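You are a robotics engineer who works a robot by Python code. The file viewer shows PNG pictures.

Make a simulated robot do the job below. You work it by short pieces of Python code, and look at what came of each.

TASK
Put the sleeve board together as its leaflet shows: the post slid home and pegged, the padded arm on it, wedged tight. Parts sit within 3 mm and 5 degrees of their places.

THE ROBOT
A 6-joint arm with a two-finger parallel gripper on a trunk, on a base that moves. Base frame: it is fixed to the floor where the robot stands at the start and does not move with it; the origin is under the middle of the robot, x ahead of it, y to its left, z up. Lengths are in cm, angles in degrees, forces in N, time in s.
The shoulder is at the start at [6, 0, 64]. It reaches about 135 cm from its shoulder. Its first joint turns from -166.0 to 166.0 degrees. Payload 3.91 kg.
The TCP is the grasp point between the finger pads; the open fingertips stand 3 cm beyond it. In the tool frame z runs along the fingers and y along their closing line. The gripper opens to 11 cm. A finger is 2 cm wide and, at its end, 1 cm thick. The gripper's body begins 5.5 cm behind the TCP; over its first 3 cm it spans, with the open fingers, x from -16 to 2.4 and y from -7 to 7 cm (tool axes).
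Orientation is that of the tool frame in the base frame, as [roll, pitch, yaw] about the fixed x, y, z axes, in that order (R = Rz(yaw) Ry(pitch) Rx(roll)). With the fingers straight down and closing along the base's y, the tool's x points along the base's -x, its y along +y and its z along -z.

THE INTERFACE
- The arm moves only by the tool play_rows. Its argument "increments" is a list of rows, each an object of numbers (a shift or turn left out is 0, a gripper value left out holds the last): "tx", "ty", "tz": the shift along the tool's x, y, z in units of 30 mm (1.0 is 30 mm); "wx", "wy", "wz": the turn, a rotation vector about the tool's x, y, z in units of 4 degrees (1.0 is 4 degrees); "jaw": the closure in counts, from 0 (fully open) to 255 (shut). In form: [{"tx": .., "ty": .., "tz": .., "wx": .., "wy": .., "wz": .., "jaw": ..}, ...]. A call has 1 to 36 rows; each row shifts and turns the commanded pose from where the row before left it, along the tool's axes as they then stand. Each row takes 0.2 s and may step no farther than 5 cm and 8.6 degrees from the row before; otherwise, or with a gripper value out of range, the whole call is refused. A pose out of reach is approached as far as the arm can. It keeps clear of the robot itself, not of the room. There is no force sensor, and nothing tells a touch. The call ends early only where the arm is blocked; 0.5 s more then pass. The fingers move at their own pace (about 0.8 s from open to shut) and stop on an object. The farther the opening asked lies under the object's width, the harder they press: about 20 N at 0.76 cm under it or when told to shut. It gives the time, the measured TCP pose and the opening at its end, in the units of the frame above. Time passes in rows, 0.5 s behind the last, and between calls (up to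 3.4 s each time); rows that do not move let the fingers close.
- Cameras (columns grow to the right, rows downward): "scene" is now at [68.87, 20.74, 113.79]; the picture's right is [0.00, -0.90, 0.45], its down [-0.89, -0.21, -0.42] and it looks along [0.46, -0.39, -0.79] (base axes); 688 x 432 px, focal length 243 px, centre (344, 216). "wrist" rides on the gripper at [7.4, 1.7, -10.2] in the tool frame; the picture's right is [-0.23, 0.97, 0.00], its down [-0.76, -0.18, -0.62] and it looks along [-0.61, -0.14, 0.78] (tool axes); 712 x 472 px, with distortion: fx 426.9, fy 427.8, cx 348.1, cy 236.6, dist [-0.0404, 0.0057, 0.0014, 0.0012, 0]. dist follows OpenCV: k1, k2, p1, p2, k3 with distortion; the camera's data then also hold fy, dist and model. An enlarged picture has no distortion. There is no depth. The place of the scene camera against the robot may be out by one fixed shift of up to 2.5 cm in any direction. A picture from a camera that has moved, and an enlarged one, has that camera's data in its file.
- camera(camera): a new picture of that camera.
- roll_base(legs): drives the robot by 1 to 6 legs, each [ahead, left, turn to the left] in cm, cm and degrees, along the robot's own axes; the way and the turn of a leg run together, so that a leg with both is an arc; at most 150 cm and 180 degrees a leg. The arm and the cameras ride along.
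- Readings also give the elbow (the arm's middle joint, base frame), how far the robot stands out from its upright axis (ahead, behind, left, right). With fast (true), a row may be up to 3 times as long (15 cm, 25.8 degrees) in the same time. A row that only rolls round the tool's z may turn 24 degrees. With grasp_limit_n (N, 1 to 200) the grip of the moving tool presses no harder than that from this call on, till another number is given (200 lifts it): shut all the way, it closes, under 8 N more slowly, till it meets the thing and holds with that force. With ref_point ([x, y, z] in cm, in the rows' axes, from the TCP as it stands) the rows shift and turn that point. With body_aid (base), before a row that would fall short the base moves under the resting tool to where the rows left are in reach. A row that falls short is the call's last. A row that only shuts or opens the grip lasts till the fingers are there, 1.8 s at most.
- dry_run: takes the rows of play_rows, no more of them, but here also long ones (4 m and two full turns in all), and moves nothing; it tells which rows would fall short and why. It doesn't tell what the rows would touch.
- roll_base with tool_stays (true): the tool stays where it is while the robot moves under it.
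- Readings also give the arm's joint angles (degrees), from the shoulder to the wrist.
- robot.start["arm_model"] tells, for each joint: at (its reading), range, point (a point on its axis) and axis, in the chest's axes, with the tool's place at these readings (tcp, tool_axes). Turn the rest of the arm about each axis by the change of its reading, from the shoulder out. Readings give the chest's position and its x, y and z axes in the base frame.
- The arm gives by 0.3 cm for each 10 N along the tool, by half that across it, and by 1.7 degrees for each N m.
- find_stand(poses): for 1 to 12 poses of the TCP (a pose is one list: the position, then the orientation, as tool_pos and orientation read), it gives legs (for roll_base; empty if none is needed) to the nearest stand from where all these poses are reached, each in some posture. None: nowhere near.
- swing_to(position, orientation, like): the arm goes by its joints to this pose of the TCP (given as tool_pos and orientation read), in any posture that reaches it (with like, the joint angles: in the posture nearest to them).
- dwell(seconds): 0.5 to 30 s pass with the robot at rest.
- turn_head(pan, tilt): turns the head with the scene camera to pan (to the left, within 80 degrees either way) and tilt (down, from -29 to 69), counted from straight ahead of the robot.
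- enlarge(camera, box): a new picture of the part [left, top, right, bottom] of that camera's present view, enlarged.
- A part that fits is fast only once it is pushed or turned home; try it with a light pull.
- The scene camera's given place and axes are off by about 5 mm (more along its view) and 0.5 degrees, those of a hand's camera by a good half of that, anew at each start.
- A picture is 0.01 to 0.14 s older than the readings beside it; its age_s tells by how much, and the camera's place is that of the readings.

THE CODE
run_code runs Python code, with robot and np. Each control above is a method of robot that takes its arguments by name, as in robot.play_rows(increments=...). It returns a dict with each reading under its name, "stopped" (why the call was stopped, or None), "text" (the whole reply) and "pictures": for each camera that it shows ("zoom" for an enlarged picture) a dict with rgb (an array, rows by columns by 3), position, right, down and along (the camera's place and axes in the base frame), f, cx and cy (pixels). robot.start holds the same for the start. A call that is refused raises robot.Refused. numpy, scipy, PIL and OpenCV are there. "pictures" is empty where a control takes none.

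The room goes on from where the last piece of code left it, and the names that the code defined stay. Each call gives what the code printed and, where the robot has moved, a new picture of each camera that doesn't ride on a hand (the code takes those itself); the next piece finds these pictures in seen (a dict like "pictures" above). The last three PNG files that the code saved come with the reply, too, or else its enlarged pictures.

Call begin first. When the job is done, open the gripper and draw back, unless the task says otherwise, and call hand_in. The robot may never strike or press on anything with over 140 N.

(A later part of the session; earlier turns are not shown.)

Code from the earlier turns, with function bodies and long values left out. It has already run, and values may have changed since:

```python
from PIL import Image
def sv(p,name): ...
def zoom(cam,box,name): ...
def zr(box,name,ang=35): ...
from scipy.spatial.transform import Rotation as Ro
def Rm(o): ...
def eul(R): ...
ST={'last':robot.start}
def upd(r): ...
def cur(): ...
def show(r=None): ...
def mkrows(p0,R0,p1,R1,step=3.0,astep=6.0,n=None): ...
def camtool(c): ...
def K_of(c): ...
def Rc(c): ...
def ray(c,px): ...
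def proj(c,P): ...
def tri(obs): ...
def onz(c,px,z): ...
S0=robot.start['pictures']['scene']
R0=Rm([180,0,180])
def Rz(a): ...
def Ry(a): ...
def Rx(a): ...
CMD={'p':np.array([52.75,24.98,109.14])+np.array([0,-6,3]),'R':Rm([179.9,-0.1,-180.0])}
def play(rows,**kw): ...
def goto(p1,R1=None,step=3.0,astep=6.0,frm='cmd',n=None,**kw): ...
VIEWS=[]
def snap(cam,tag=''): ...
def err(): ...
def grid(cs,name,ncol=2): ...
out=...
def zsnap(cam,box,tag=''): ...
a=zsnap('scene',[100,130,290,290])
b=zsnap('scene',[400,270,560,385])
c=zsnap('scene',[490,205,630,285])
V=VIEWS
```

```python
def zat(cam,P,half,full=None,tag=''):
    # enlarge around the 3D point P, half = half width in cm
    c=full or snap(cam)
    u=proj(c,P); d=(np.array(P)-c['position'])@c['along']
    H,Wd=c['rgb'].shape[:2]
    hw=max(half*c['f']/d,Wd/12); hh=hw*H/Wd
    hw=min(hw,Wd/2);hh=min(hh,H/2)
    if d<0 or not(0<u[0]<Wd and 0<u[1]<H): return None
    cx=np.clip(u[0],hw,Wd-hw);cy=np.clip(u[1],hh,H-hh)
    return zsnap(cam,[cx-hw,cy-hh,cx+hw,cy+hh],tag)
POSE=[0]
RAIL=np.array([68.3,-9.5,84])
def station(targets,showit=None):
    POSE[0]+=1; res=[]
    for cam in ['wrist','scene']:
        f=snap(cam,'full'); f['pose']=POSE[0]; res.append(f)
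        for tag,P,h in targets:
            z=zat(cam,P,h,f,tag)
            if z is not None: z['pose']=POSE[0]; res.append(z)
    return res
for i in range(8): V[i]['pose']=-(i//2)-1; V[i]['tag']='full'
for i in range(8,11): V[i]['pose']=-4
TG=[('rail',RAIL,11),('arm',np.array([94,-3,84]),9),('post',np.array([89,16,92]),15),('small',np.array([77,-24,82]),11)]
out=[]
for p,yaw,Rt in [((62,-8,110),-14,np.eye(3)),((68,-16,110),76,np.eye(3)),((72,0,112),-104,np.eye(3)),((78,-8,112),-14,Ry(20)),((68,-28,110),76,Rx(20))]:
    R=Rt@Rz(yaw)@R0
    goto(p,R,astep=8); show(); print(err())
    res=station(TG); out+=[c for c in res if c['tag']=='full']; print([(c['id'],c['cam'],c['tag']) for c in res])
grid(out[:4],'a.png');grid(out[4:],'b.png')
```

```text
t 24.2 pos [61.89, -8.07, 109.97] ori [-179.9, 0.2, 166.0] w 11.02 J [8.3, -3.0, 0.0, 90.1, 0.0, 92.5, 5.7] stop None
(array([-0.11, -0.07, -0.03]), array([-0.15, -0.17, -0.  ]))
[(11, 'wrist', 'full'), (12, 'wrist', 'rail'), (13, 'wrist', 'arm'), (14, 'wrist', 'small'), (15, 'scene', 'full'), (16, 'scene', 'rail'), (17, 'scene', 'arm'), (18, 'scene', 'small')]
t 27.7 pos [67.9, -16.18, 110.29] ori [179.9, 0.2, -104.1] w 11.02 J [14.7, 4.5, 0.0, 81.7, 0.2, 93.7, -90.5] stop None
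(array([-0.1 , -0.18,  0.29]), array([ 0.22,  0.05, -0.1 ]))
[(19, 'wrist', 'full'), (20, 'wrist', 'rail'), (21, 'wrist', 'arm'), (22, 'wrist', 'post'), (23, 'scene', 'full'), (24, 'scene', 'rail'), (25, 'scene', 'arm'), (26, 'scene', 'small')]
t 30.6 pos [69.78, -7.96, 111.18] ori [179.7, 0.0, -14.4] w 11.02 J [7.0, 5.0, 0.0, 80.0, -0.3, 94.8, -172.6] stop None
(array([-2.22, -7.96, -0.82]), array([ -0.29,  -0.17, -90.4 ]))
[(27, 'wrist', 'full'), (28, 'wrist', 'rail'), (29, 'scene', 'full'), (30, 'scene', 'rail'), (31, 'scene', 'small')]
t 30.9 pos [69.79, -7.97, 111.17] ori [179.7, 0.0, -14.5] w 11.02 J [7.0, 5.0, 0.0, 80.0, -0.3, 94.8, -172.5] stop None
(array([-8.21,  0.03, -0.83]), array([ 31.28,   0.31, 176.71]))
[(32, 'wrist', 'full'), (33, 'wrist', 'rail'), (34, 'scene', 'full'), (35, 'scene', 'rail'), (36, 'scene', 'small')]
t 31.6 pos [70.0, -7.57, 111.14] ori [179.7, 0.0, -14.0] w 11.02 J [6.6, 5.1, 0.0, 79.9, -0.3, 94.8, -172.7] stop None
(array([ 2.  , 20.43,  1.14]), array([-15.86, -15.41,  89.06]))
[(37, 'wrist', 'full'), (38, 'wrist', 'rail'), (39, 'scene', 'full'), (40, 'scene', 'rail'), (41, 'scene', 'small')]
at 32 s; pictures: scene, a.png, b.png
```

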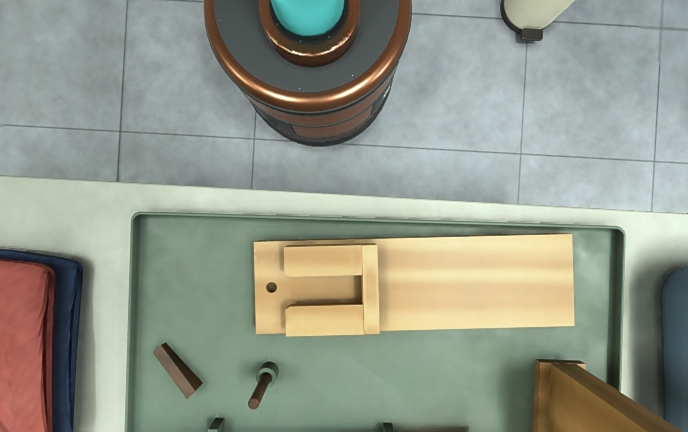

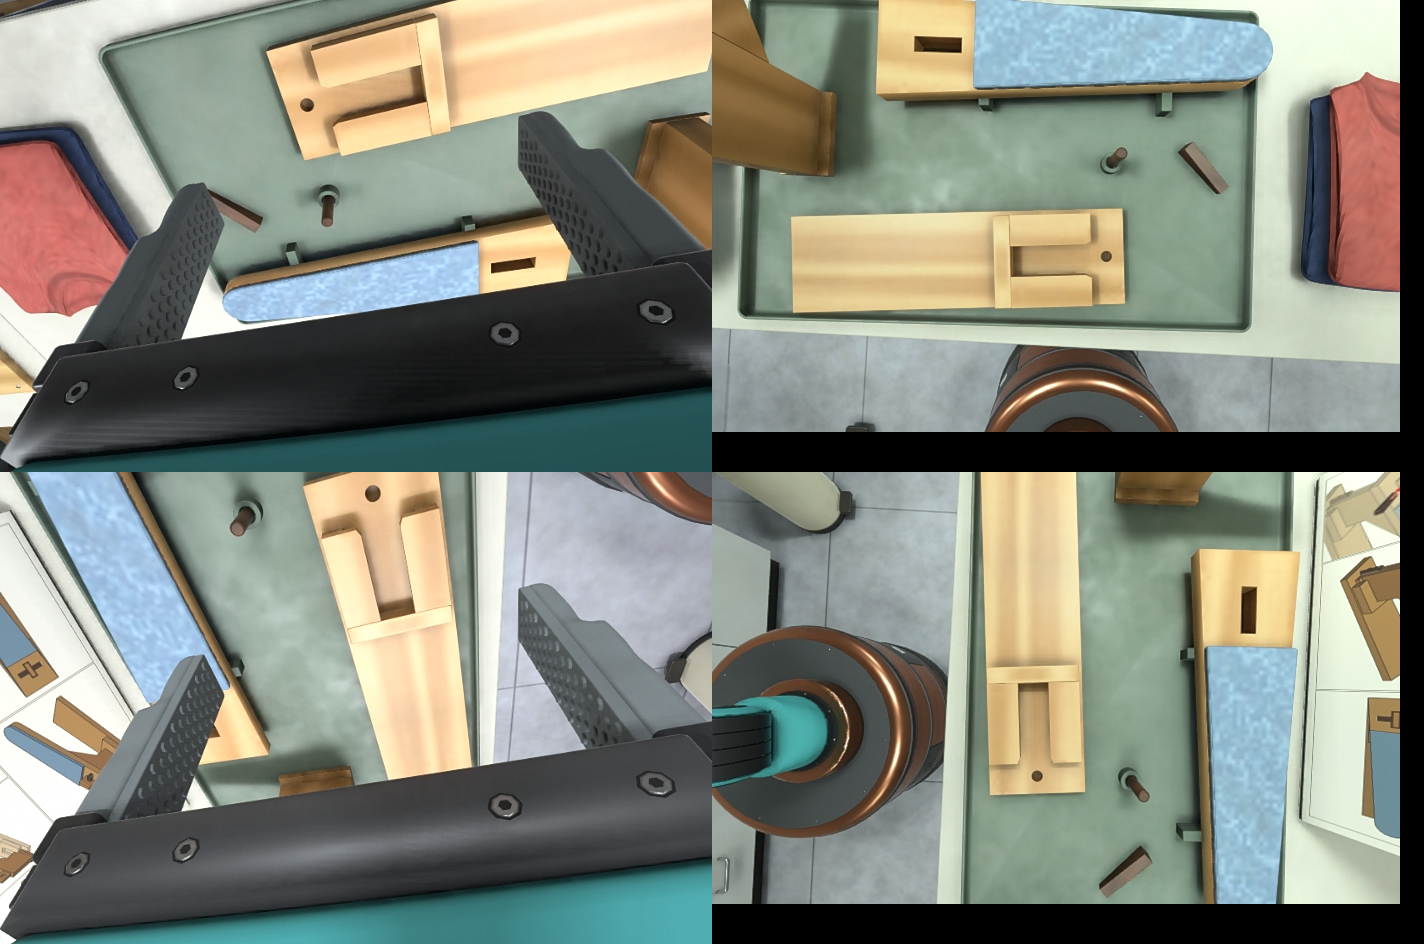

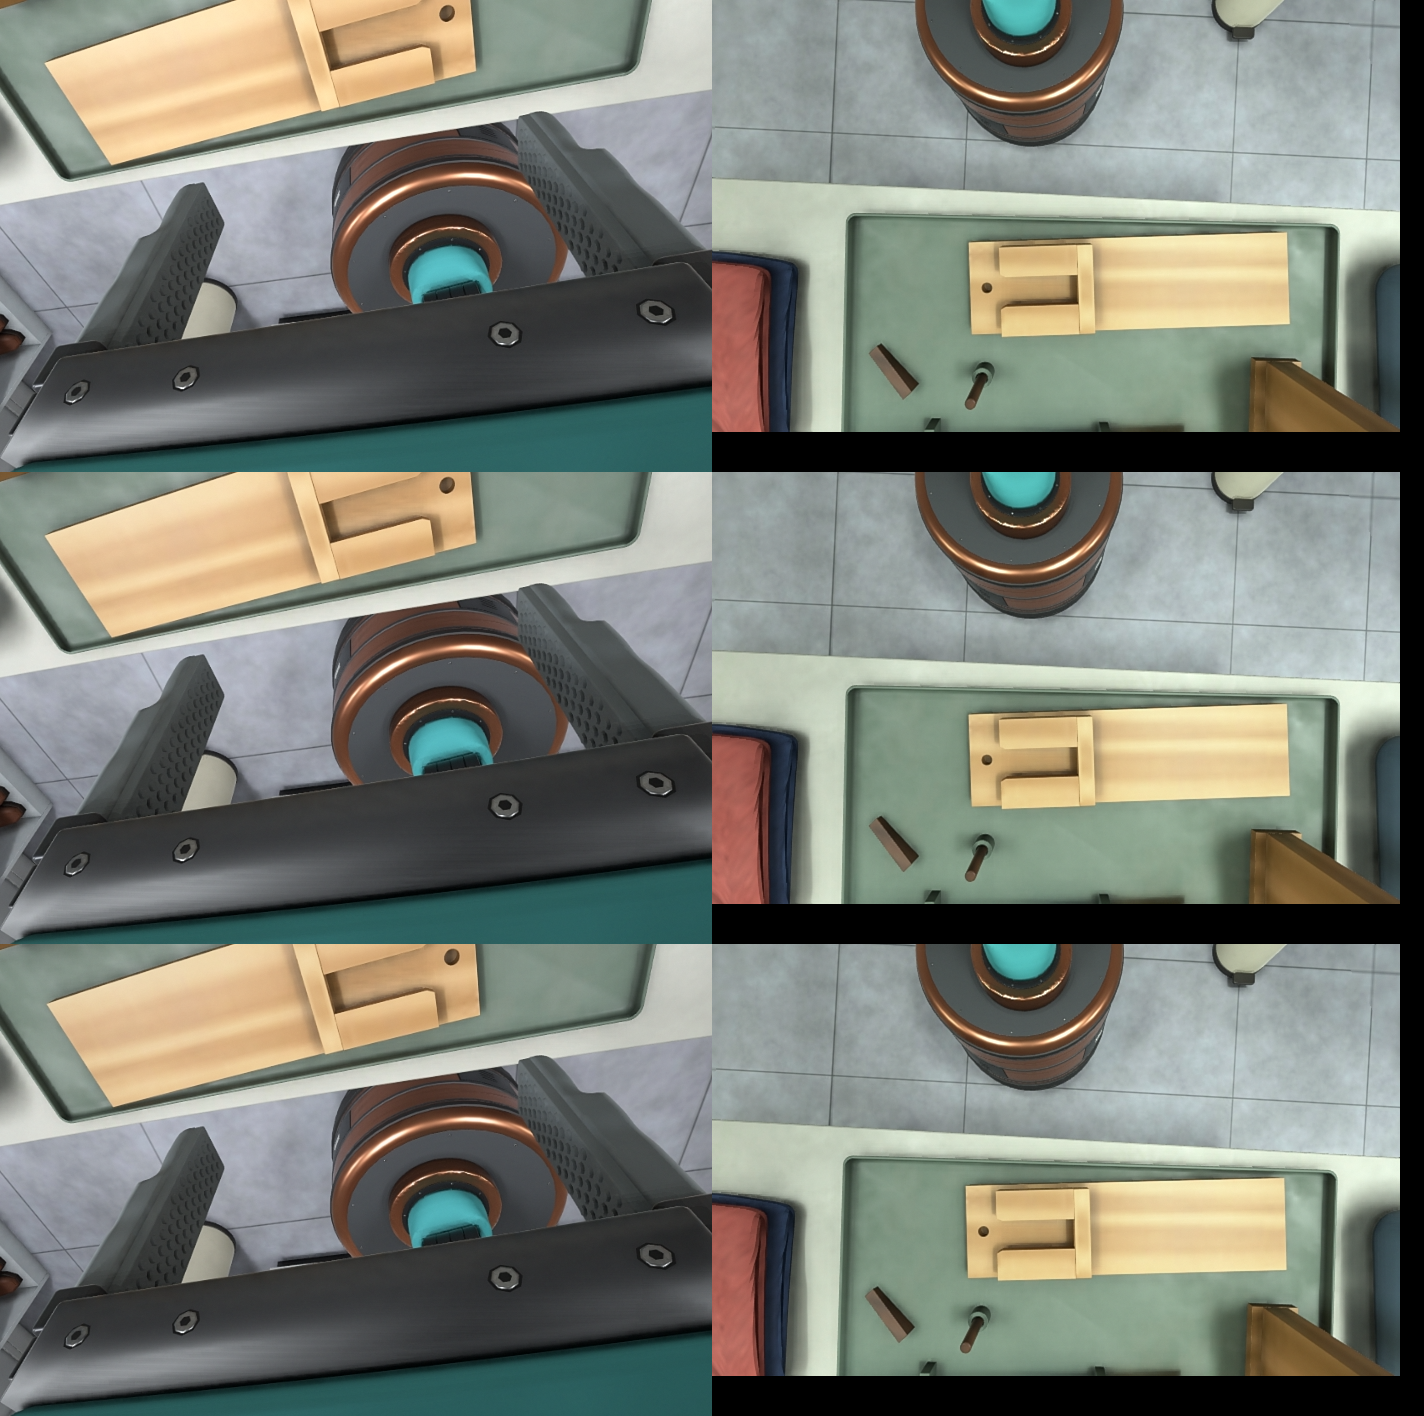

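```python
print(ST['last']['text']); print([k for k in ST['last']])
CMD['p'],CMD['R']=cur()
d=robot.dry_run(increments=mkrows(CMD['p'],CMD['R'],CMD['p'],Rz(10)@CMD['R'])); print(d)
d=robot.dry_run(increments=mkrows(CMD['p'],CMD['R'],CMD['p'],Rz(-60)@CMD['R'])); print(d)
```

```text
clock: 31.6
tool_pos: [70.0, -7.57, 111.14]
orientation: [179.7, 0.0, -14.0]
width: 11.02
joint angles: [6.6, 5.1, 0.0, 79.9, -0.3, 94.8, -172.7]
elbow: [15.86, -1.29, 122.4]
out of reach, approached as far as the arm can: row 1 (row 1: joint 6 at its end (1 is at the shoulder); short by 1.4 cm and 7.0 degrees)
joints allow a turn about the tool's z of: [340.0, 0.0]
robot x, y, heading: [-0.18, -0.28, -0.1]
stands out: [79.4, 30.5, 30.5, 30.5]
chest position: [6.21, 0.03, 63.96]
chest axes: [[1.0, 0.0, -0.0034], [0.0, 1.0, 0.0003], [0.0034, -0.0003, 1.0]]
head pan, tilt: [-0.1, 0.1]
['stopped', 'text', 'clock', 'tool_pos', 'orientation', 'width', 'joint angles', 'elbow', 'out of reach, approached as far as the arm can', "joints allow a turn about the tool's z of", 'robot x, y, heading', 'stands out', 'chest position', 'chest axes', 'head pan, tilt', 'pictures']
{'stopped': None, 'text': 'would fall short: row 1, 2 (row 1: joint 6 at its end (1 is at the shoulder); short by 0.1 cm and 5.0 degrees; no clear posture reaches the last pose from here; it does with the base 7.1 cm ahead and 7.1 to the left; it does with the tool turned by [30.0, -2.0, 0.0] degrees about the base axes; with body_aid the robot looks for a place from which the rows are in reach)', 'would fall short': 'row 1, 2 (row 1: joint 6 at its end (1 is at the shoulder); short by 0.1 cm and 5.0 degrees; no clear posture reaches the last pose from here; it does with the base 7.1 cm ahead and 7.1 to the left; it does with the tool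 turned by [30.0, -2.0, 0.0] degrees about the base axes; with body_aid the robot looks for a place from which the rows are in reach)', 'pictures': {}}
{'stopped': None, 'text': 'every row is in reach', 'every row is in reach': '', 'pictures': {}}
at 32 s; pictures: scene
```

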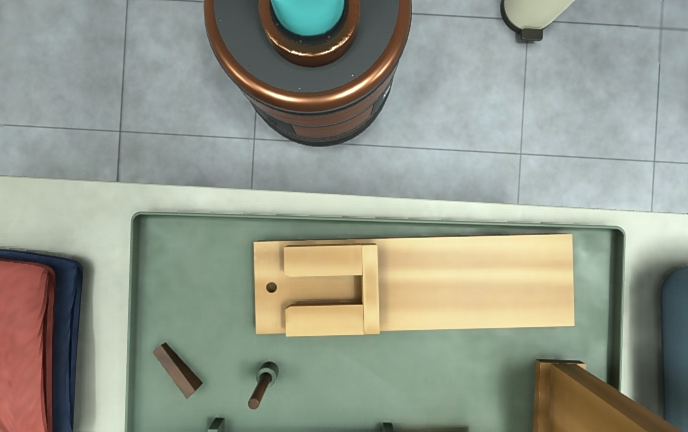

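```python
class Short(Exception): pass
def play(rows,check=True,**kw):
    r=None
    for i in range(0,len(rows),36):
        ch=rows[i:i+36]
        if check:
            d=robot.dry_run(increments=ch)
            if 'every row is in reach' not in d['text']: raise Short('DRY '+d['text']+(' (after %d rows were played)'%i))
        r=upd(robot.play_rows(increments=ch,**kw))
        if r['stopped'] or 'out of reach' in r['text'] or 'short' in r['text']:
            CMD['p'],CMD['R']=cur(); print(r['text']); raise Short('stopped: %s'%r['stopped'])
    return r
def goto(p1,R1=None,step=3.0,astep=6.0,n=None,**kw):
    p0,Rr=CMD['p'],CMD['R']
    if R1 is None: R1=Rr
    p1=np.array(p1,float)
    rows=mkrows(p0,Rr,p1,R1,step,astep,n)
    if len(rows)>36:
        rv=Ro.from_matrix(Rr.T@R1).as_rotvec()
        goto((p0+p1)/2,Rr@Ro.from_rotvec(rv/2).as_matrix(),step,astep,**kw); return goto(p1,R1,step,astep,**kw)
    r=play(rows,**kw)
    CMD['p'],CMD['R']=p1.copy(),R1.copy()
    return r
out=[]
goto((70,-8,112),Rz(76)@R0,astep=8)
for p,yaw,Rt in [((68,-28,110),76,Rx(20)),((78,-8,112),-14,Ry(20)),((72,0,112),-104,np.eye(3)),((72,8,114),-104,Rx(-20))]:
    R=Rt@Rz(yaw)@R0
    goto(p,R,astep=8); show(); print(err())
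    res=station(TG); out+=[c for c in res if c['tag']=='full']; print([(c['id'],c['cam'],c['tag']) for c in res])
grid(out[:4],'a.png');grid(out[4:],'b.png')
```

```text
t 36.4 pos [68.08, -27.96, 109.98] ori [175.0, 19.5, -104.9] w 11.02 J [29.5, 11.6, 0.0, 74.3, 17.9, 103.3, -102.7] stop None
(array([ 0.08,  0.04, -0.02]), array([ 0.11, -0.06, -0.05]))
[(42, 'wrist', 'full'), (43, 'wrist', 'rail'), (44, 'wrist', 'arm'), (45, 'wrist', 'post'), (46, 'wrist', 'small'), (47, 'scene', 'full'), (48, 'scene', 'rail'), (49, 'scene', 'arm'), (50, 'scene', 'post'), (51, 'scene', 'small')]
Traceback (most recent call last):
  File "code14", line 29, in <module>
    goto(p,R,astep=8); show(); print(err())
    ~~~~^^^^^^^^^^^^^
  File "code14", line 22, in goto
    r=play(rows,**kw)
  File "code14", line 9, in play
    if 'every row is in reach' not in d['text']: raise Short('DRY '+d['text']+(' (after %d rows were played)'%i))
                                                 ^^^^^^^^^^^^^^^^^^^^^^^^^^^^^^^^^^^^^^^^^^^^^^^^^^^^^^^^^^^^^^^^
Short: DRY would fall short: row 12, 13 (row 12: joint 5 at its end (1 is at the shoulder); short by 0.8 cm and 3.0 degrees; no clear posture reaches the last pose from here; it does with the base 10.0 cm ahead and 0.0 to the left; it does with the tool turned by [7.0, -13.0, -3.0] degrees about the base axes; with body_aid the robot looks for a place from which the rows are in reach) (after 0 rows were played)
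at 36 s; pictures: scene, 101_zoom.png, 102_zoom.png, 103_zoom.png
```

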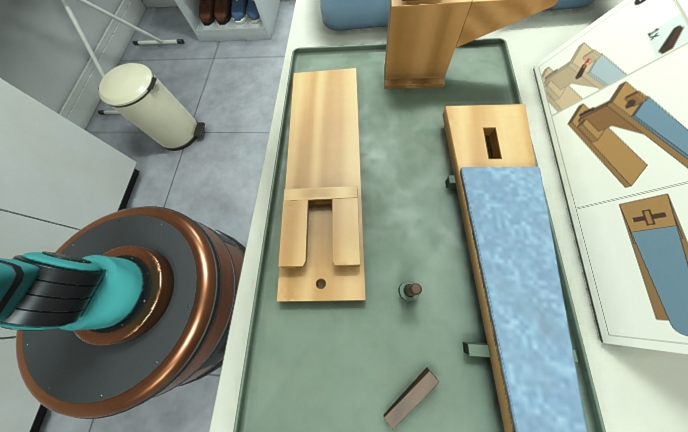

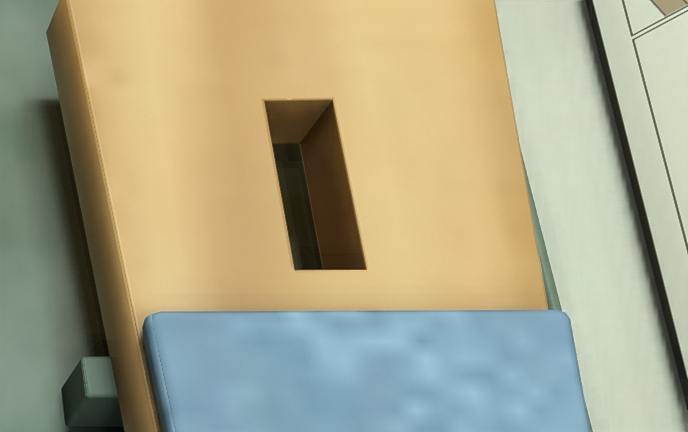

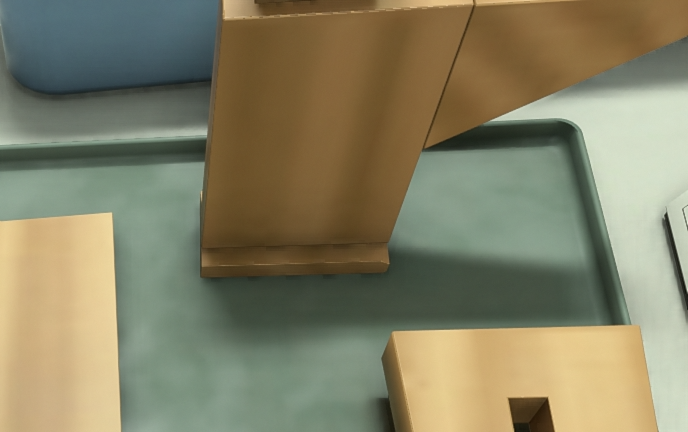

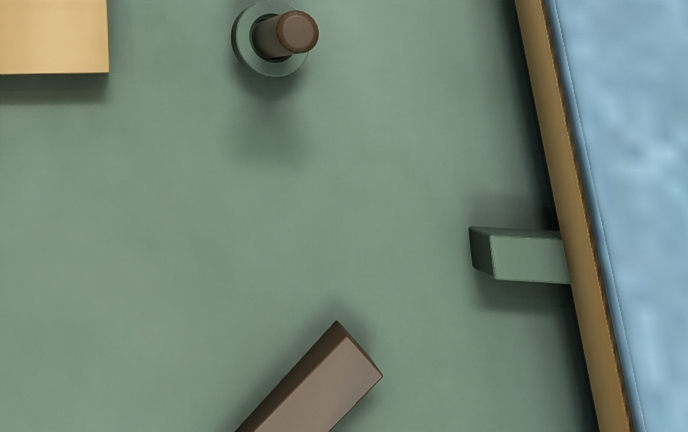

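```python
out=[]
for p,R in [((62,-42,100),Rz(-14)@Rx(55)@Rz(90)@R0)]:
    goto(p,R,astep=8); show(); print(err())
    res=station([('rail',RAIL,9),('post',np.array([89,16,90]),20),('small',np.array([77,-24,82]),11),('arm',np.array([94,-3,84]),12)]); out+=[c for c in res if c['tag']=='full']; print([(c['id'],c['cam'],c['tag']) for c in res])
grid([c for c in res if c['cam']=='scene'],'a.png');grid([c for c in res if c['cam']=='wrist'],'b.png')
```

```text
t 38.4 pos [61.98, -42.05, 100.0] ori [179.6, 54.9, -104.4] w 11.02 J [48.4, 18.4, 0.0, 83.3, 45.7, 109.5, -121.0] stop None
(array([-0.02, -0.05,  0.  ]), array([-0.04,  0.25, -0.07]))
[(52, 'wrist', 'full'), (53, 'wrist', 'rail'), (54, 'wrist', 'post'), (55, 'wrist', 'small'), (56, 'wrist', 'arm'), (57, 'scene', 'full'), (58, 'scene', 'rail'), (59, 'scene', 'post'), (60, 'scene', 'small'), (61, 'scene', 'arm')]
Traceback (most recent call last):
  File "code15", line 6, in <module>
    grid([c for c in res if c['cam']=='scene'],'a.png');grid([c for c in res if c['cam']=='wrist'],'b.png')
                                                        ~~~~^^^^^^^^^^^^^^^^^^^^^^^^^^^^^^^^^^^^^^^^^^^^^^^
  File "code9", line 32, in grid
    ims=[np.pad(c['rgb'],((0,472-c['rgb'].shape[0]),(0,712-c['rgb'].shape[1]),(0,0))) for c in cs]
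         ~~~~~~^^^^^^^^^^^^^^^^^^^^^^^^^^^^^^^^^^^^^^^^^^^^^^^^^^^^^^^^^^^^^^^^^^^^^^
ValueError: index can't contain negative values
at 38 s; pictures: scene, a.png
```

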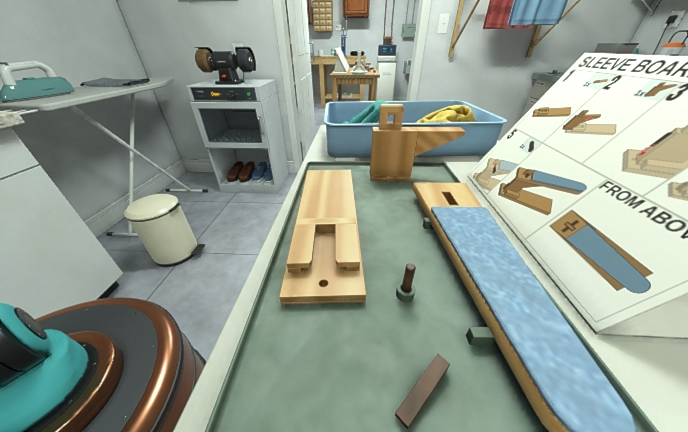

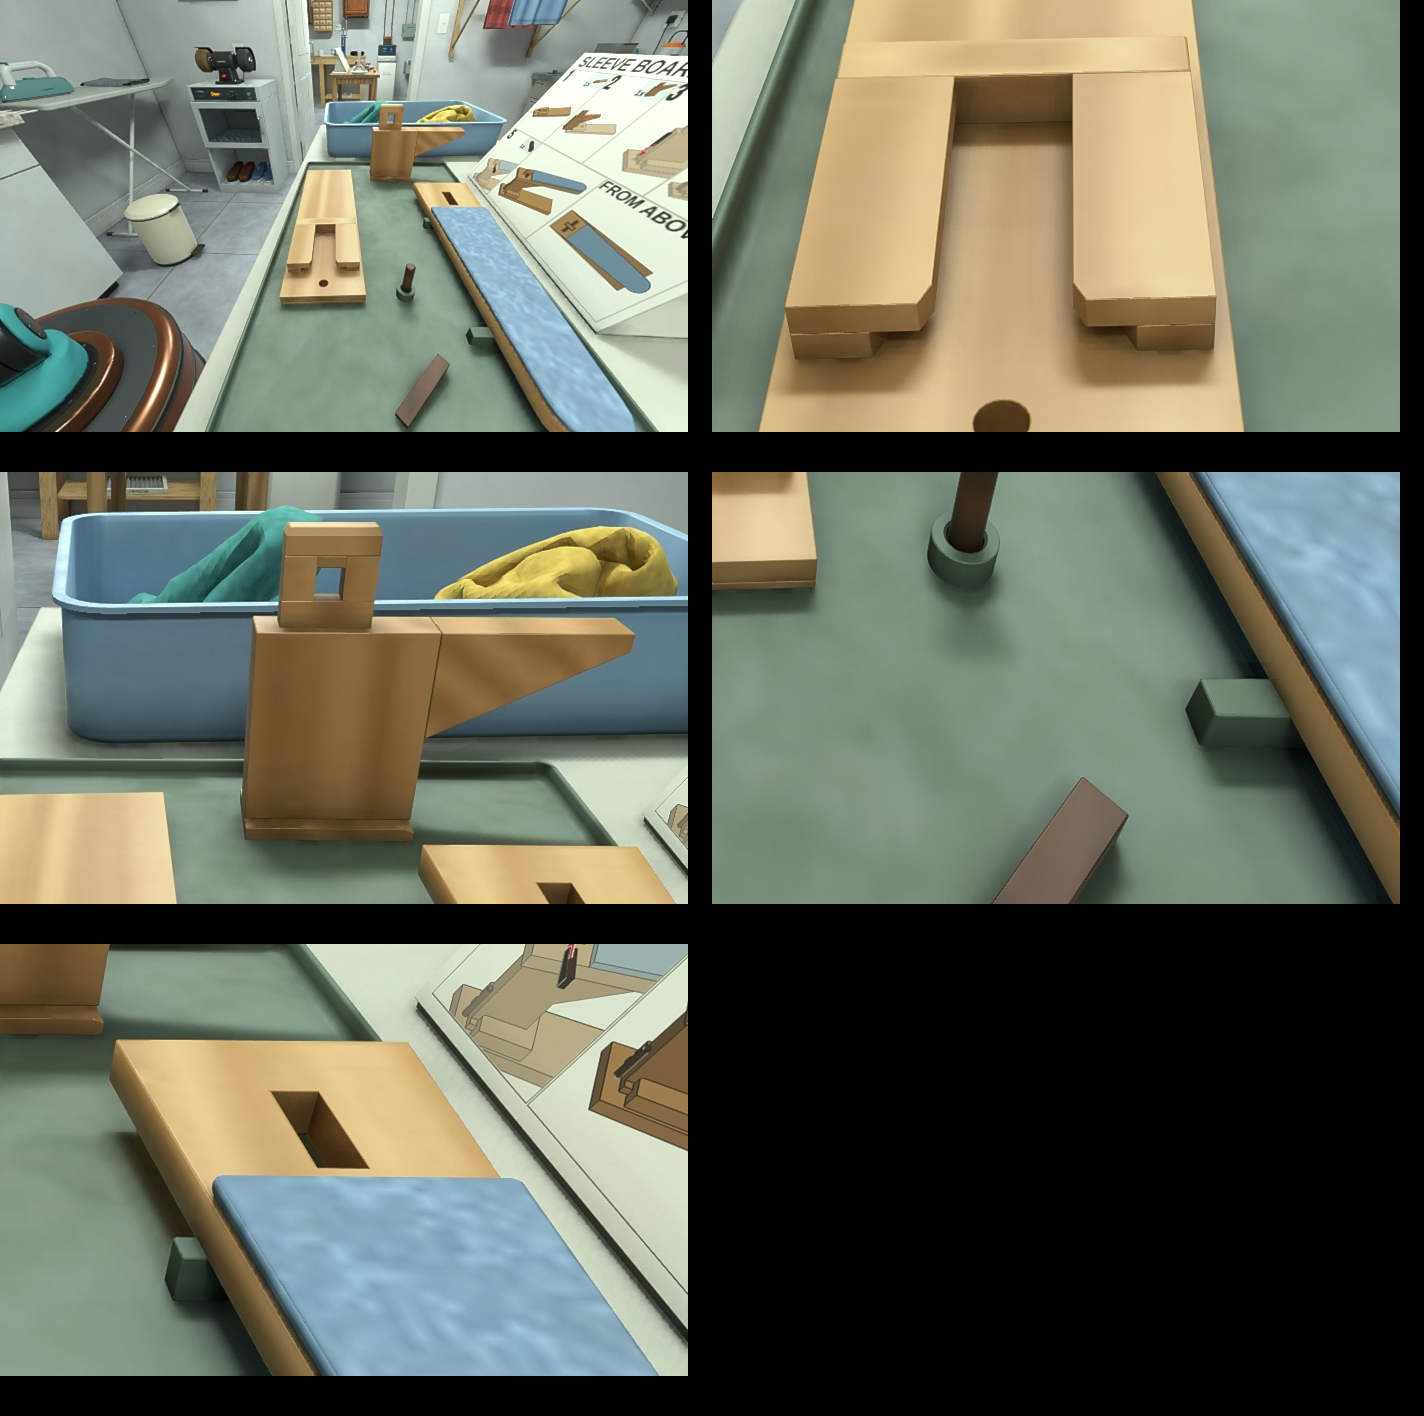

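```python
def grid(cs,name,ncol=2):
    H=max(c['rgb'].shape[0] for c in cs);W=max(c['rgb'].shape[1] for c in cs)
    ims=[np.pad(c['rgb'],((0,H-c['rgb'].shape[0]),(0,W-c['rgb'].shape[1]),(0,0))) for c in cs]
    while len(ims)%ncol: ims.append(np.zeros_like(ims[0]))
    Image.fromarray(np.vstack([np.hstack(ims[i:i+ncol]) for i in range(0,len(ims),ncol)])).save(name)
print([(c['id'],c['rgb'].shape) for c in res])
ex=[zsnap('scene',[265,240,380,312],'x'),zsnap('scene',[365,250,480,322],'x'),zsnap('scene',[345,95,460,167],'x'),zsnap('scene',[360,348,490,430],'x')]
for c in ex: c['pose']=POSE[0]
grid([c for c in res if c['cam']=='wrist'][:4],'a.png');grid(ex,'b.png')
```

```text
[(52, (472, 712, 3)), (53, (475, 712, 3)), (54, (475, 712, 3)), (55, (475, 712, 3)), (56, (475, 712, 3)), (57, (432, 688, 3)), (58, (432, 688, 3)), (59, (432, 688, 3)), (60, (432, 688, 3)), (61, (432, 688, 3))]
at 38 s; pictures: a.png, b.png
```

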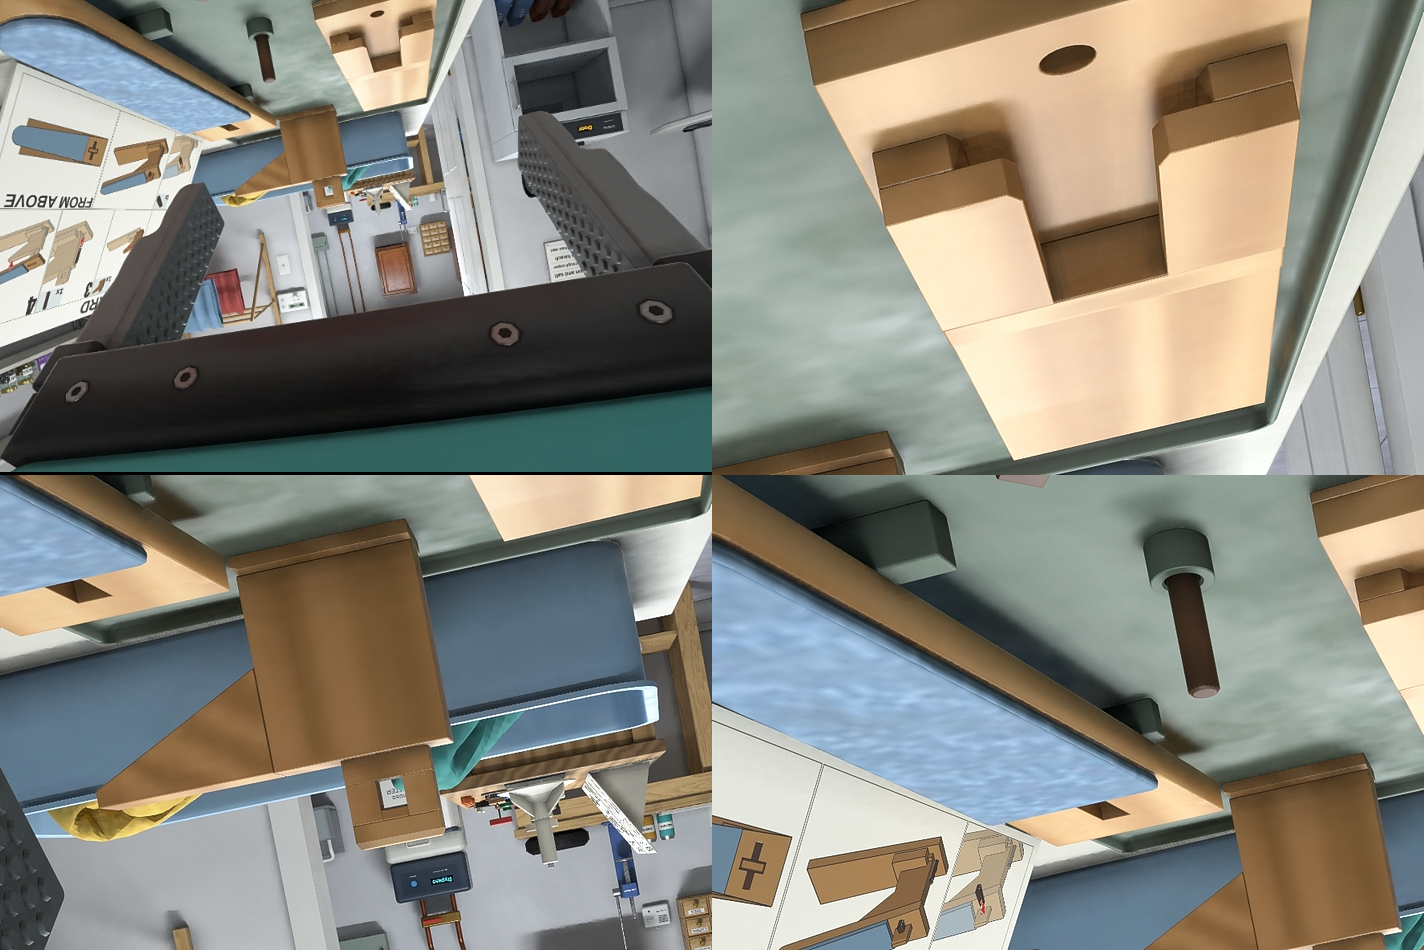

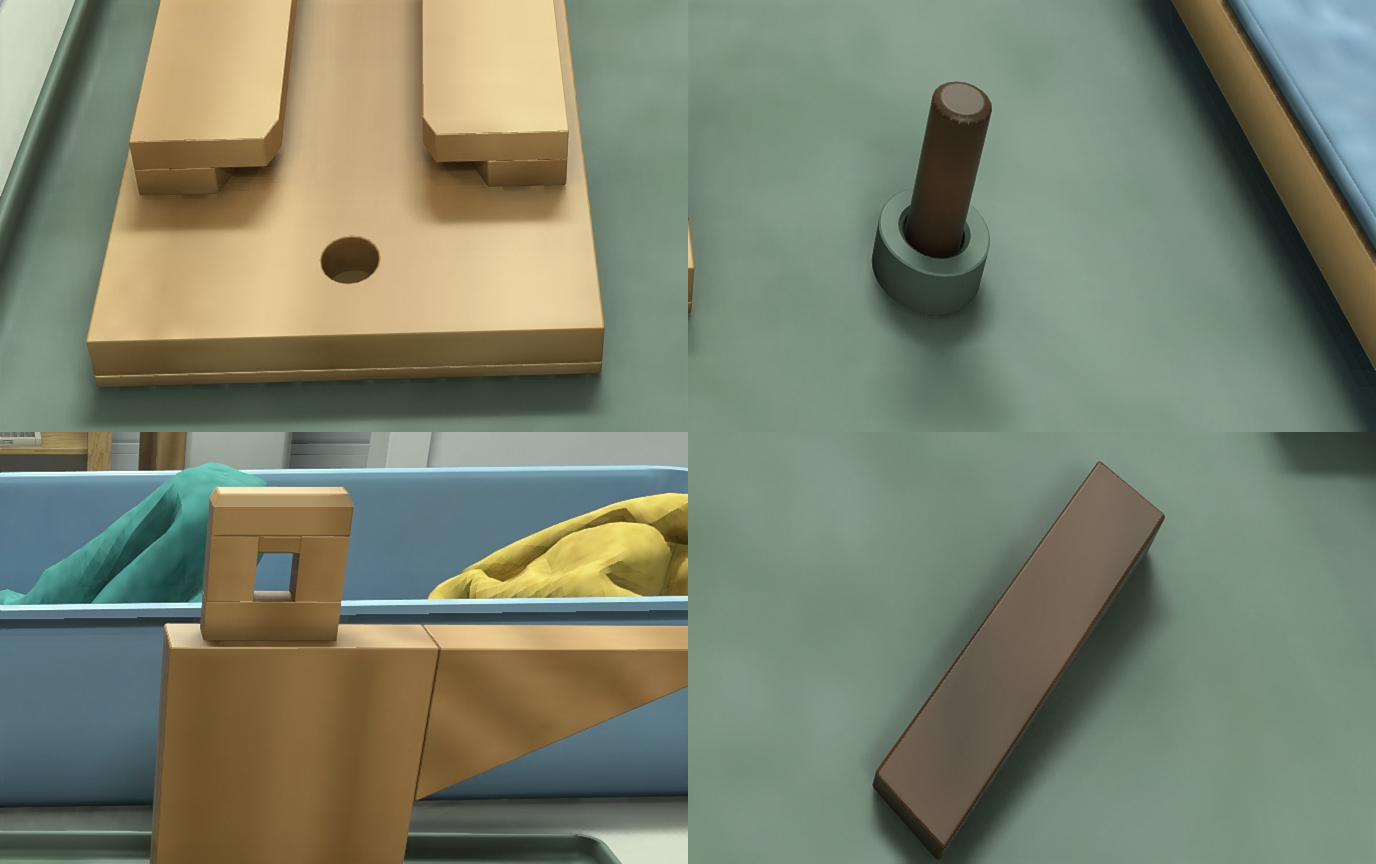

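```python
out=[]
goto((64,-25,112),Rz(76)@R0,astep=8)
for p,yaw,Rt in [((64,-8,112),-14,Ry(-25)),((72,-2,113),-104,np.eye(3)),((68,8,114),-104,Rx(-20))]:
    R=Rt@Rz(yaw)@R0
    goto(p,R,astep=8); show(); print(err())
    res=station(TG); out+=[c for c in res if c['tag']=='full']; print([(c['id'],c['cam'],c['tag']) for c in res])
grid(out,'a.png')
```

```text
t 43.9 pos [63.7, -7.87, 112.2] ori [173.8, 24.1, 164.6] w 11.02 J [9.1, -9.1, 0.0, 95.9, 3.8, 68.5, 4.4] stop None
(array([-0.3 ,  0.13,  0.2 ]), array([-0.18,  0.16, -0.11]))
[(66, 'wrist', 'full'), (67, 'wrist', 'arm'), (68, 'wrist', 'post'), (69, 'wrist', 'small'), (70, 'scene', 'full'), (71, 'scene', 'rail'), (72, 'scene', 'arm'), (73, 'scene', 'post'), (74, 'scene', 'small')]
t 46.8 pos [71.96, -2.0, 113.04] ori [-179.9, 0.0, 75.7] w 11.02 J [1.8, 7.1, 0.0, 75.6, 0.0, 97.1, 102.5] stop None
(array([-0.04,  0.  ,  0.04]), array([ 0.02,  0.1 , -0.3 ]))
[(75, 'wrist', 'full'), (76, 'wrist', 'rail'), (77, 'wrist', 'small'), (78, 'scene', 'full'), (79, 'scene', 'rail'), (80, 'scene', 'arm'), (81, 'scene', 'small')]
t 48.1 pos [68.04, 8.05, 114.03] ori [174.8, 19.7, 74.7] w 11.02 J [-13.7, 4.9, 0.0, 78.5, -20.0, 100.8, 115.1] stop None
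(array([0.04, 0.05, 0.03]), array([-0.35, -0.07, -0.38]))
[(82, 'wrist', 'full'), (83, 'wrist', 'rail'), (84, 'wrist', 'small'), (85, 'scene', 'full'), (86, 'scene', 'rail'), (87, 'scene', 'arm'), (88, 'scene', 'small')]
at 48 s; pictures: scene, a.png
```

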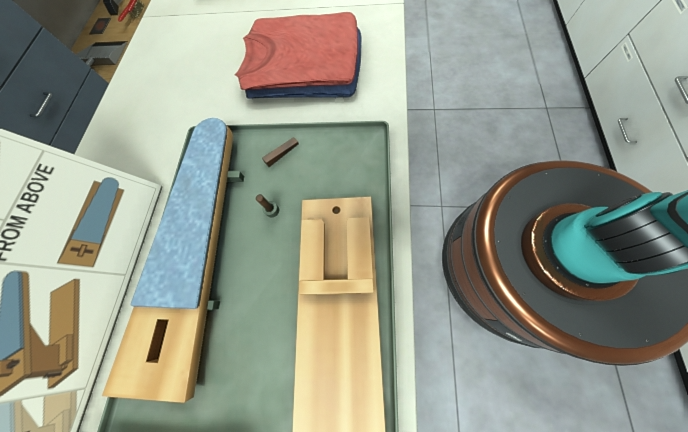

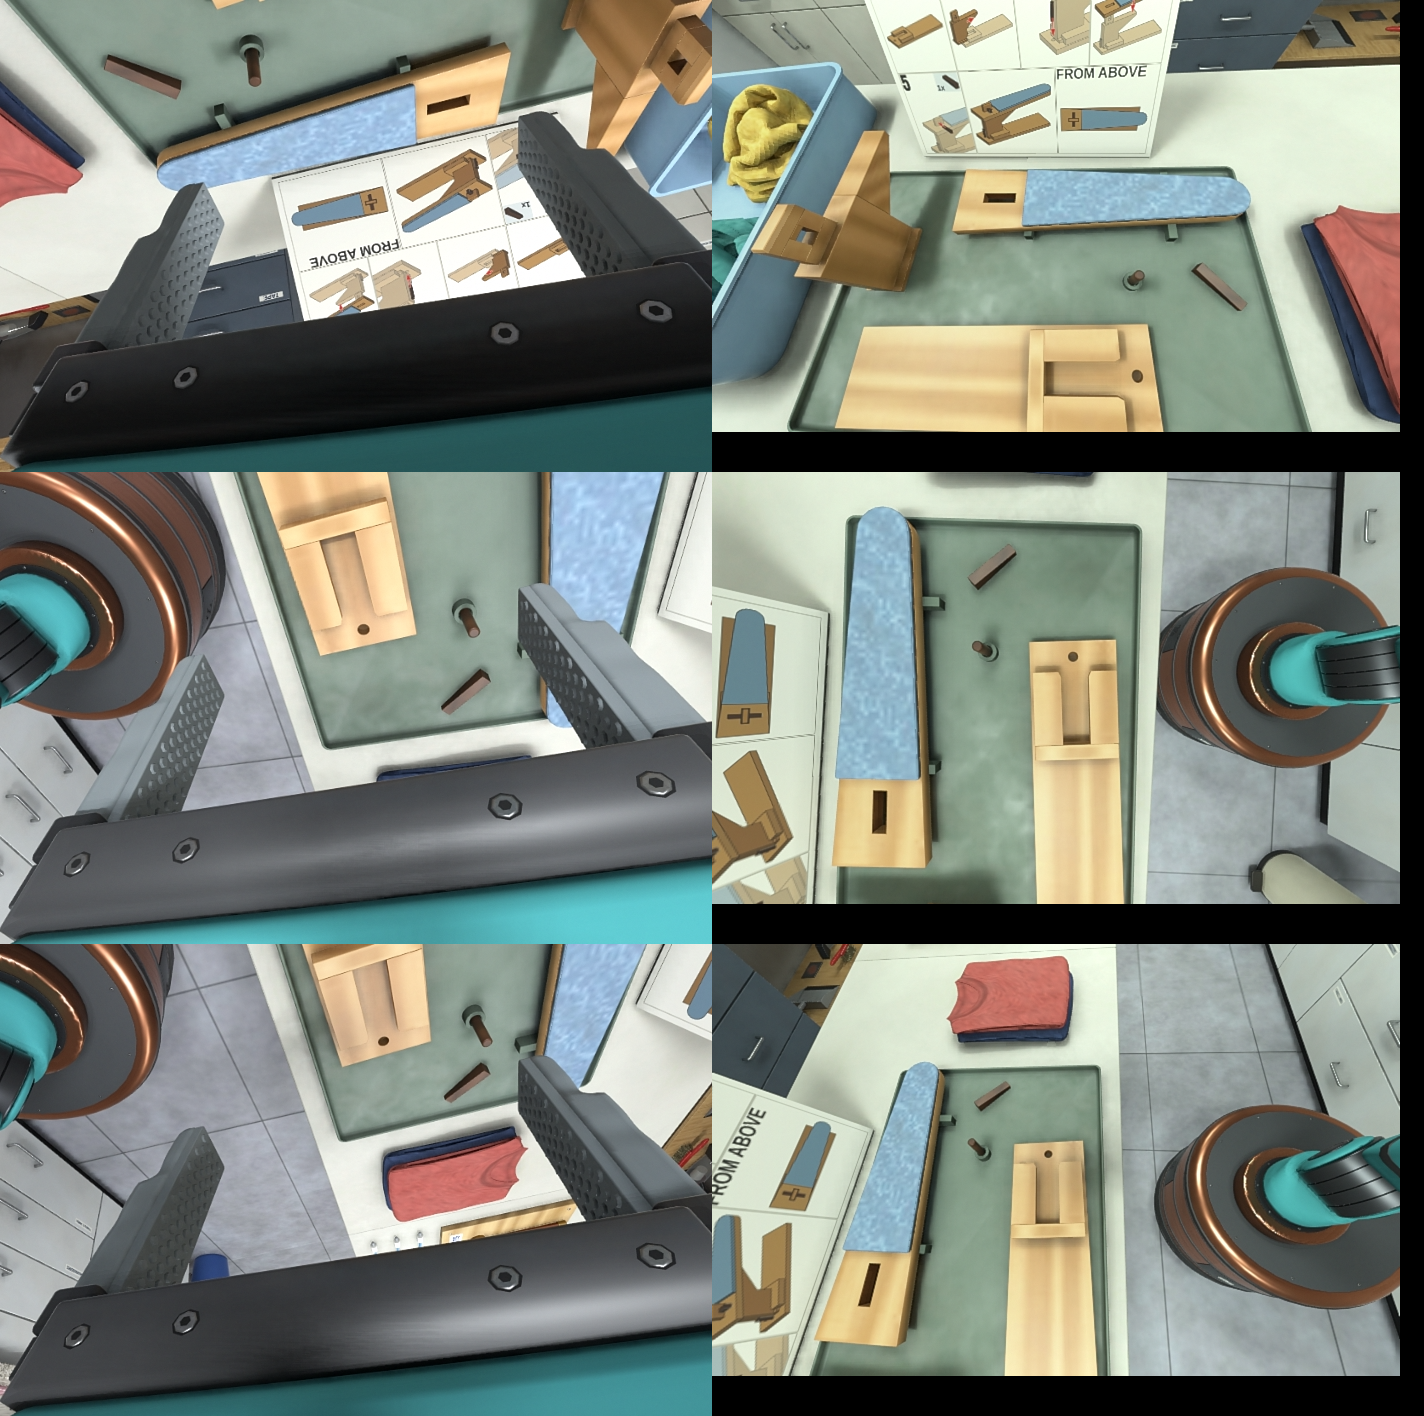

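```python
np.set_printoptions(precision=3,suppress=True,linewidth=170)
poses=sorted(set(c['pose'] for c in V if 'pose' in c))
for k in poses:
    w=[c for c in V if c.get('pose')==k and c['cam']=='wrist'][0]; s=[c for c in V if c.get('pose')==k and c['cam']=='scene'][0]
    print(k,Rc(w).T@(s['position']-w['position']),np.degrees(Ro.from_matrix(Rc(w).T@Rc(s)).as_rotvec()), '|',w['tR'].T@(w['position']-w['tp']),np.degrees(Ro.from_matrix(w['tR'].T@Rc(w)).as_rotvec()),s['head'])
for c in V[52:57]: print(c['position'],c['along'],c['right'],c['f'],c.get('fy'),c['cx'],c['cy'])
for c in V[57:62]: print(c['position'],c['along'],c['right'],c['f'],c.get('fy'),c['cx'],c['cy'])
```

```text
-4 [ 2.441  8.751 18.537] [  6.27  -55.313 157.985] | [  7.53    1.747 -10.333] [-27.532 -34.432  98.875] [-0.1, 0.1]
-3 [ 2.41   8.693 18.565] [  6.282 -55.396 158.044] | [  7.455   1.753 -10.219] [-27.503 -34.457  98.791] [-0.1, 0.1]
-2 [ 2.411  8.534 18.466] [  6.238 -55.505 157.964] | [  7.339   1.781 -10.279] [-27.589 -34.583  98.783] [-0.1, 0.1]
-1 [ 2.462  8.658 18.65 ] [  6.368 -55.353 158.081] | [  7.445   1.837 -10.329] [-27.401 -34.448  98.824] [-0.1, 0.1]
1 [ 2.463  8.575 18.562] [  6.353 -55.267 158.055] | [  7.396   1.643 -10.469] [-27.439 -34.441  98.826] [-0.1, 0.1]
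2 [ 2.476  8.507 18.449] [  6.246 -55.387 158.114] | [  7.223   1.741 -10.202] [-27.33  -34.54   98.826] [-0.1, 0.1]
3 [ 2.519  8.605 18.493] [  6.357 -55.291 158.043] | [  7.41    1.651 -10.291] [-27.298 -34.494  98.843] [-0.1, 0.1]
4 [ 2.517  8.613 18.492] [  6.355 -55.296 158.044] | [  7.413   1.638 -10.292] [-27.316 -34.489  98.792] [-0.1, 0.1]
5 [ 2.536  8.555 18.428] [  6.179 -55.334 158.062] | [  7.27    1.601 -10.272] [-27.489 -34.441  98.759] [-0.1, 0.1]
6 [ 2.409  8.552 18.396] [  6.224 -55.386 158.014] | [  7.186   1.788 -10.214] [-27.422 -34.463  98.804] [-0.1, 0.1]
7 [ 2.48   8.634 18.367] [  6.312 -55.431 158.136] | [  7.345   1.682 -10.109] [-27.419 -34.499  98.646] [-0.1, 0.1]
8 [ 2.416  8.617 18.512] [  6.247 -55.28  158.074] | [  7.211   1.778 -10.137] [-27.347 -34.507  98.766] [-0.1, 0.1]
9 [ 2.601  8.672 18.608] [  6.333 -55.476 158.004] | [  7.473   1.689 -10.193] [-27.468 -34.589  98.707] [-0.1, 0.1]
10 [ 2.531  8.649 18.648] [  6.196 -55.418 158.073] | [  7.46    1.708 -10.366] [-27.313 -34.418  98.734] [-0.1, 0.1]
[ 57.31 -53.76  99.81] [0.377 0.925 0.046] [-0.913  0.363  0.188] 426.9 427.8 348.1 236.6
[ 57.31 -53.76  99.81] [0.377 0.925 0.046] [-0.913  0.363  0.188] 1715.1 None 237.7 964.6
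[ 57.31 -53.76  99.81] [0.377 0.925 0.046] [-0.913  0.363  0.188] 1340.5 None 454.1 460.8
[ 57.31 -53.76  99.81] [0.377 0.925 0.046] [-0.913  0.363  0.188] 1067.9 None 690.7 610.0
[ 57.31 -53.76  99.81] [0.377 0.925 0.046] [-0.913  0.363  0.188] 1740.3 None 883.6 689.3
[ 63.33 -36.85 109.6 ] [ 0.197  0.793 -0.576] [ 0.97  -0.243 -0.004] 243.4 None 344.0 216.0
[ 63.33 -36.85 109.6 ] [ 0.197  0.793 -0.576] [ 0.97  -0.243 -0.004] 1430.0 None 410.1 27.1
[ 63.33 -36.85 109.6 ] [ 0.197  0.793 -0.576] [ 0.97  -0.243 -0.004] 1002.1 None 135.5 511.0
[ 63.33 -36.85 109.6 ] [ 0.197  0.793 -0.576] [ 0.97  -0.243 -0.004] 900.2 None 23.7 -203.8
[ 63.33 -36.85 109.6 ] [ 0.197  0.793 -0.576] [ 0.97  -0.243 -0.004] 1364.8 None -275.3 283.8
at 48 s; pictures: none, as the robot has not moved
```

```python
from scipy.optimize import least_squares
def rv2R(v): return Ro.from_rotvec(np.radians(v)).as_matrix()
def R2rv(R): return np.degrees(Ro.from_matrix(R).as_rotvec())
# nominal mounts
NOM={}
for cam in ['wrist','scene']:
    cs=[[c for c in V if c.get('pose')==k and c['cam']==cam][0] for k in poses]
    NOM[cam]=(np.mean([c['tR'].T@(c['position']-c['tp']) for c in cs],0), Ro.from_matrix([c['tR'].T@Rc(c) for c in cs]).mean().as_matrix())
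    print(cam,NOM[cam][0],np.std([c['tR'].T@(c['position']-c['tp']) for c in cs],0))
def toolpose(k):
    ps=[];Rs=[]
    first=True
    for cam in ['wrist','scene']:
        cs=[c for c in V if c.get('pose')==k and c['cam']==cam]
        if not cs: continue
        c=cs[0]
        if first: ps.append(c['tp']);Rs.append(c['tR']);first=False
        if cam=='scene' and max(abs(c['head'][0]),abs(c['head'][1]))>0.5: continue
        R=Rc(c)@NOM[cam][1].T; Rs.append(R); ps.append(c['position']-R@NOM[cam][0])
    return np.mean(ps,0),Ro.from_matrix(Rs).mean().as_matrix()
TP={k:toolpose(k) for k in poses}
picks={0:dict(h=(184,160),c1=(521,21),c3=(144,117)),1:dict(h=(510,220),c1=(229,270),c2=(227,184),c3=(527,262),c4=(525,178)),
2:dict(h=(375,59),c4=(367,117)),3:dict(h=(335,266),c1=(51,316),c2=(50,230),c3=(351,309),c4=(350,223)),
5:dict(h=(317,352),c1=(33,402),c2=(33,317),c3=(335,394),c4=(334,309)),6:dict(h=(116,34),c4=(129,95)),7:dict(h=(513,326),c1=(232,377),c2=(231,291),c3=(529,368),c4=(527,283)),
11:dict(h=(306,104),c3=(266,51),c4=(303,160)),15:dict(h=(394,256),c1=(82,312),c2=(79,217),c3=(414,303),c4=(412,208)),
19:dict(h=(373,21),c4=(303,15)),23:dict(h=(325,304),c3=(278,323),c4=(373,320)),27:dict(h=(447,13),c3=(475,71),c1=(110,164),c2=(45,63)),
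29:dict(h=(275,288),c3=(257,242),c4=(260,334),c1=(575,232),c2=(578,324)),47:dict(h=(321,284),c3=(277,301),c4=(366,300),c1=(294,72),c2=(356,68)),
52:dict(h=(377,14)),57:dict(h=(323,283),c3=(280,297),c4=(366,294),c1=(307,170),c2=(351,169)),70:dict(h=(425,376),c2=(152,327),c4=(435,324),c1=(123,428)),
75:dict(h=(363,157),c3=(321,183),c4=(416,162)),78:dict(h=(361,185),c4=(317,170),c3=(404,168)),82:dict(h=(384,97),c3=(343,122),c4=(431,101)),85:dict(h=(336,210),c4=(300,200),c3=(371,197))}
def pj(c,pos,R,P):
    q=(np.asarray(P,float).reshape(-1,3)-pos)@R
    x=q[:,0]/q[:,2];y=q[:,1]/q[:,2]
    if c.get('dist') is not None:
        k1,k2,p1,p2,k3=c['dist']; r2=x*x+y*y; s=1+k1*r2+k2*r2*r2
        x,y=x*s+2*p1*x*y+p2*(r2+2*x*x), y*s+p1*(r2+2*y*y)+2*p2*x*y
    return np.c_[c['f']*x+c['cx'],(c.get('fy') or c['f'])*y+c['cy']]
def campose(cam,T,dm,dp=np.zeros(6)):
    p=T[0]+dp[:3];R=rv2R(dp[3:])@T[1]
    return p+R@(NOM[cam][0]+dm[:3]), R@NOM[cam][1]@rv2R(dm[3:])
names=['h','c1','c2','c3','c4']
P0=np.array([[66.7,-15,82.5],[69,21.5,82.5],[80,19,82.5],[61,-15.5,82.5],[71.4,-18,82.5]])
def f(x):
    dm={'wrist':x[:6],'scene':x[6:12]};P=x[12:27].reshape(5,3);dp=x[27:].reshape(-1,6);r=[]
    for i,pk in picks.items():
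        c=V[i];k=c['pose'];pos,R=campose(c['cam'],TP[k],dm[c['cam']],dp[poses.index(k)])
        for n,u in pk.items(): r+=list((pj(c,pos,R,P[names.index(n)])[0]-np.array(u)-0.3)/0.6)
    r+=list((dp/np.array([.06]*3+[.06]*3)).ravel()); r+=list(x[:12]/np.array([.5]*3+[.5]*3+[1.5]*3+[.7]*3))
    return np.array(r)
so=least_squares(f,np.r_[np.zeros(12),P0.ravel(),np.zeros(6*len(poses))],loss='soft_l1')
x=so.x;print(x[:6],x[6:12]);print(x[12:27].reshape(5,3));print(x[27:].reshape(-1,6));print(np.sqrt(np.mean(so.fun[:150]**2)))
DM={'wrist':x[:6].copy(),'scene':x[6:12].copy()};DP={k:x[27:].reshape(-1,6)[i].copy() for i,k in enumerate(poses)}
```

```text
wrist [  7.368   1.717 -10.265] [0.105 0.066 0.091]
scene [-10.988  -0.02   -1.149] [0.054 0.046 0.075]
[ 1.181  0.176 -0.465 -1.389 -0.631 -0.026] [ 0.46  -0.01   0.834 -0.111  0.308  0.21 ]
[[ 66.214 -15.247  82.815]
 [ 68.811  20.834  82.738]
 [ 79.356  18.447  82.641]
 [ 60.434 -15.956  82.796]
 [ 71.045 -18.38   82.99 ]]
[[-0.021 -0.045  0.054 -0.033  0.011 -0.032]
 [ 0.053  0.084 -0.046  0.003 -0.023 -0.004]
 [-0.021  0.01  -0.046  0.029  0.009  0.006]
 [-0.008  0.012 -0.067  0.004  0.007  0.04 ]
 [-0.001  0.058  0.02   0.122 -0.003 -0.03 ]
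 [-0.022 -0.031 -0.04  -0.014  0.006 -0.008]
 [-0.109 -0.018  0.231 -0.012  0.046  0.073]
 [ 0.    -0.     0.    -0.    -0.    -0.   ]
 [-0.     0.     0.    -0.    -0.     0.   ]
 [ 0.12  -0.022 -0.01  -0.013 -0.032 -0.016]
 [ 0.036 -0.013  0.036 -0.002 -0.008 -0.018]
 [ 0.005 -0.011 -0.021 -0.016 -0.    -0.029]
 [ 0.004 -0.005  0.032 -0.01  -0.001 -0.002]
 [-0.012  0.019  0.005  0.01   0.013 -0.001]]
2.449856736050685
at 48 s; pictures: none, as the robot has not moved
```

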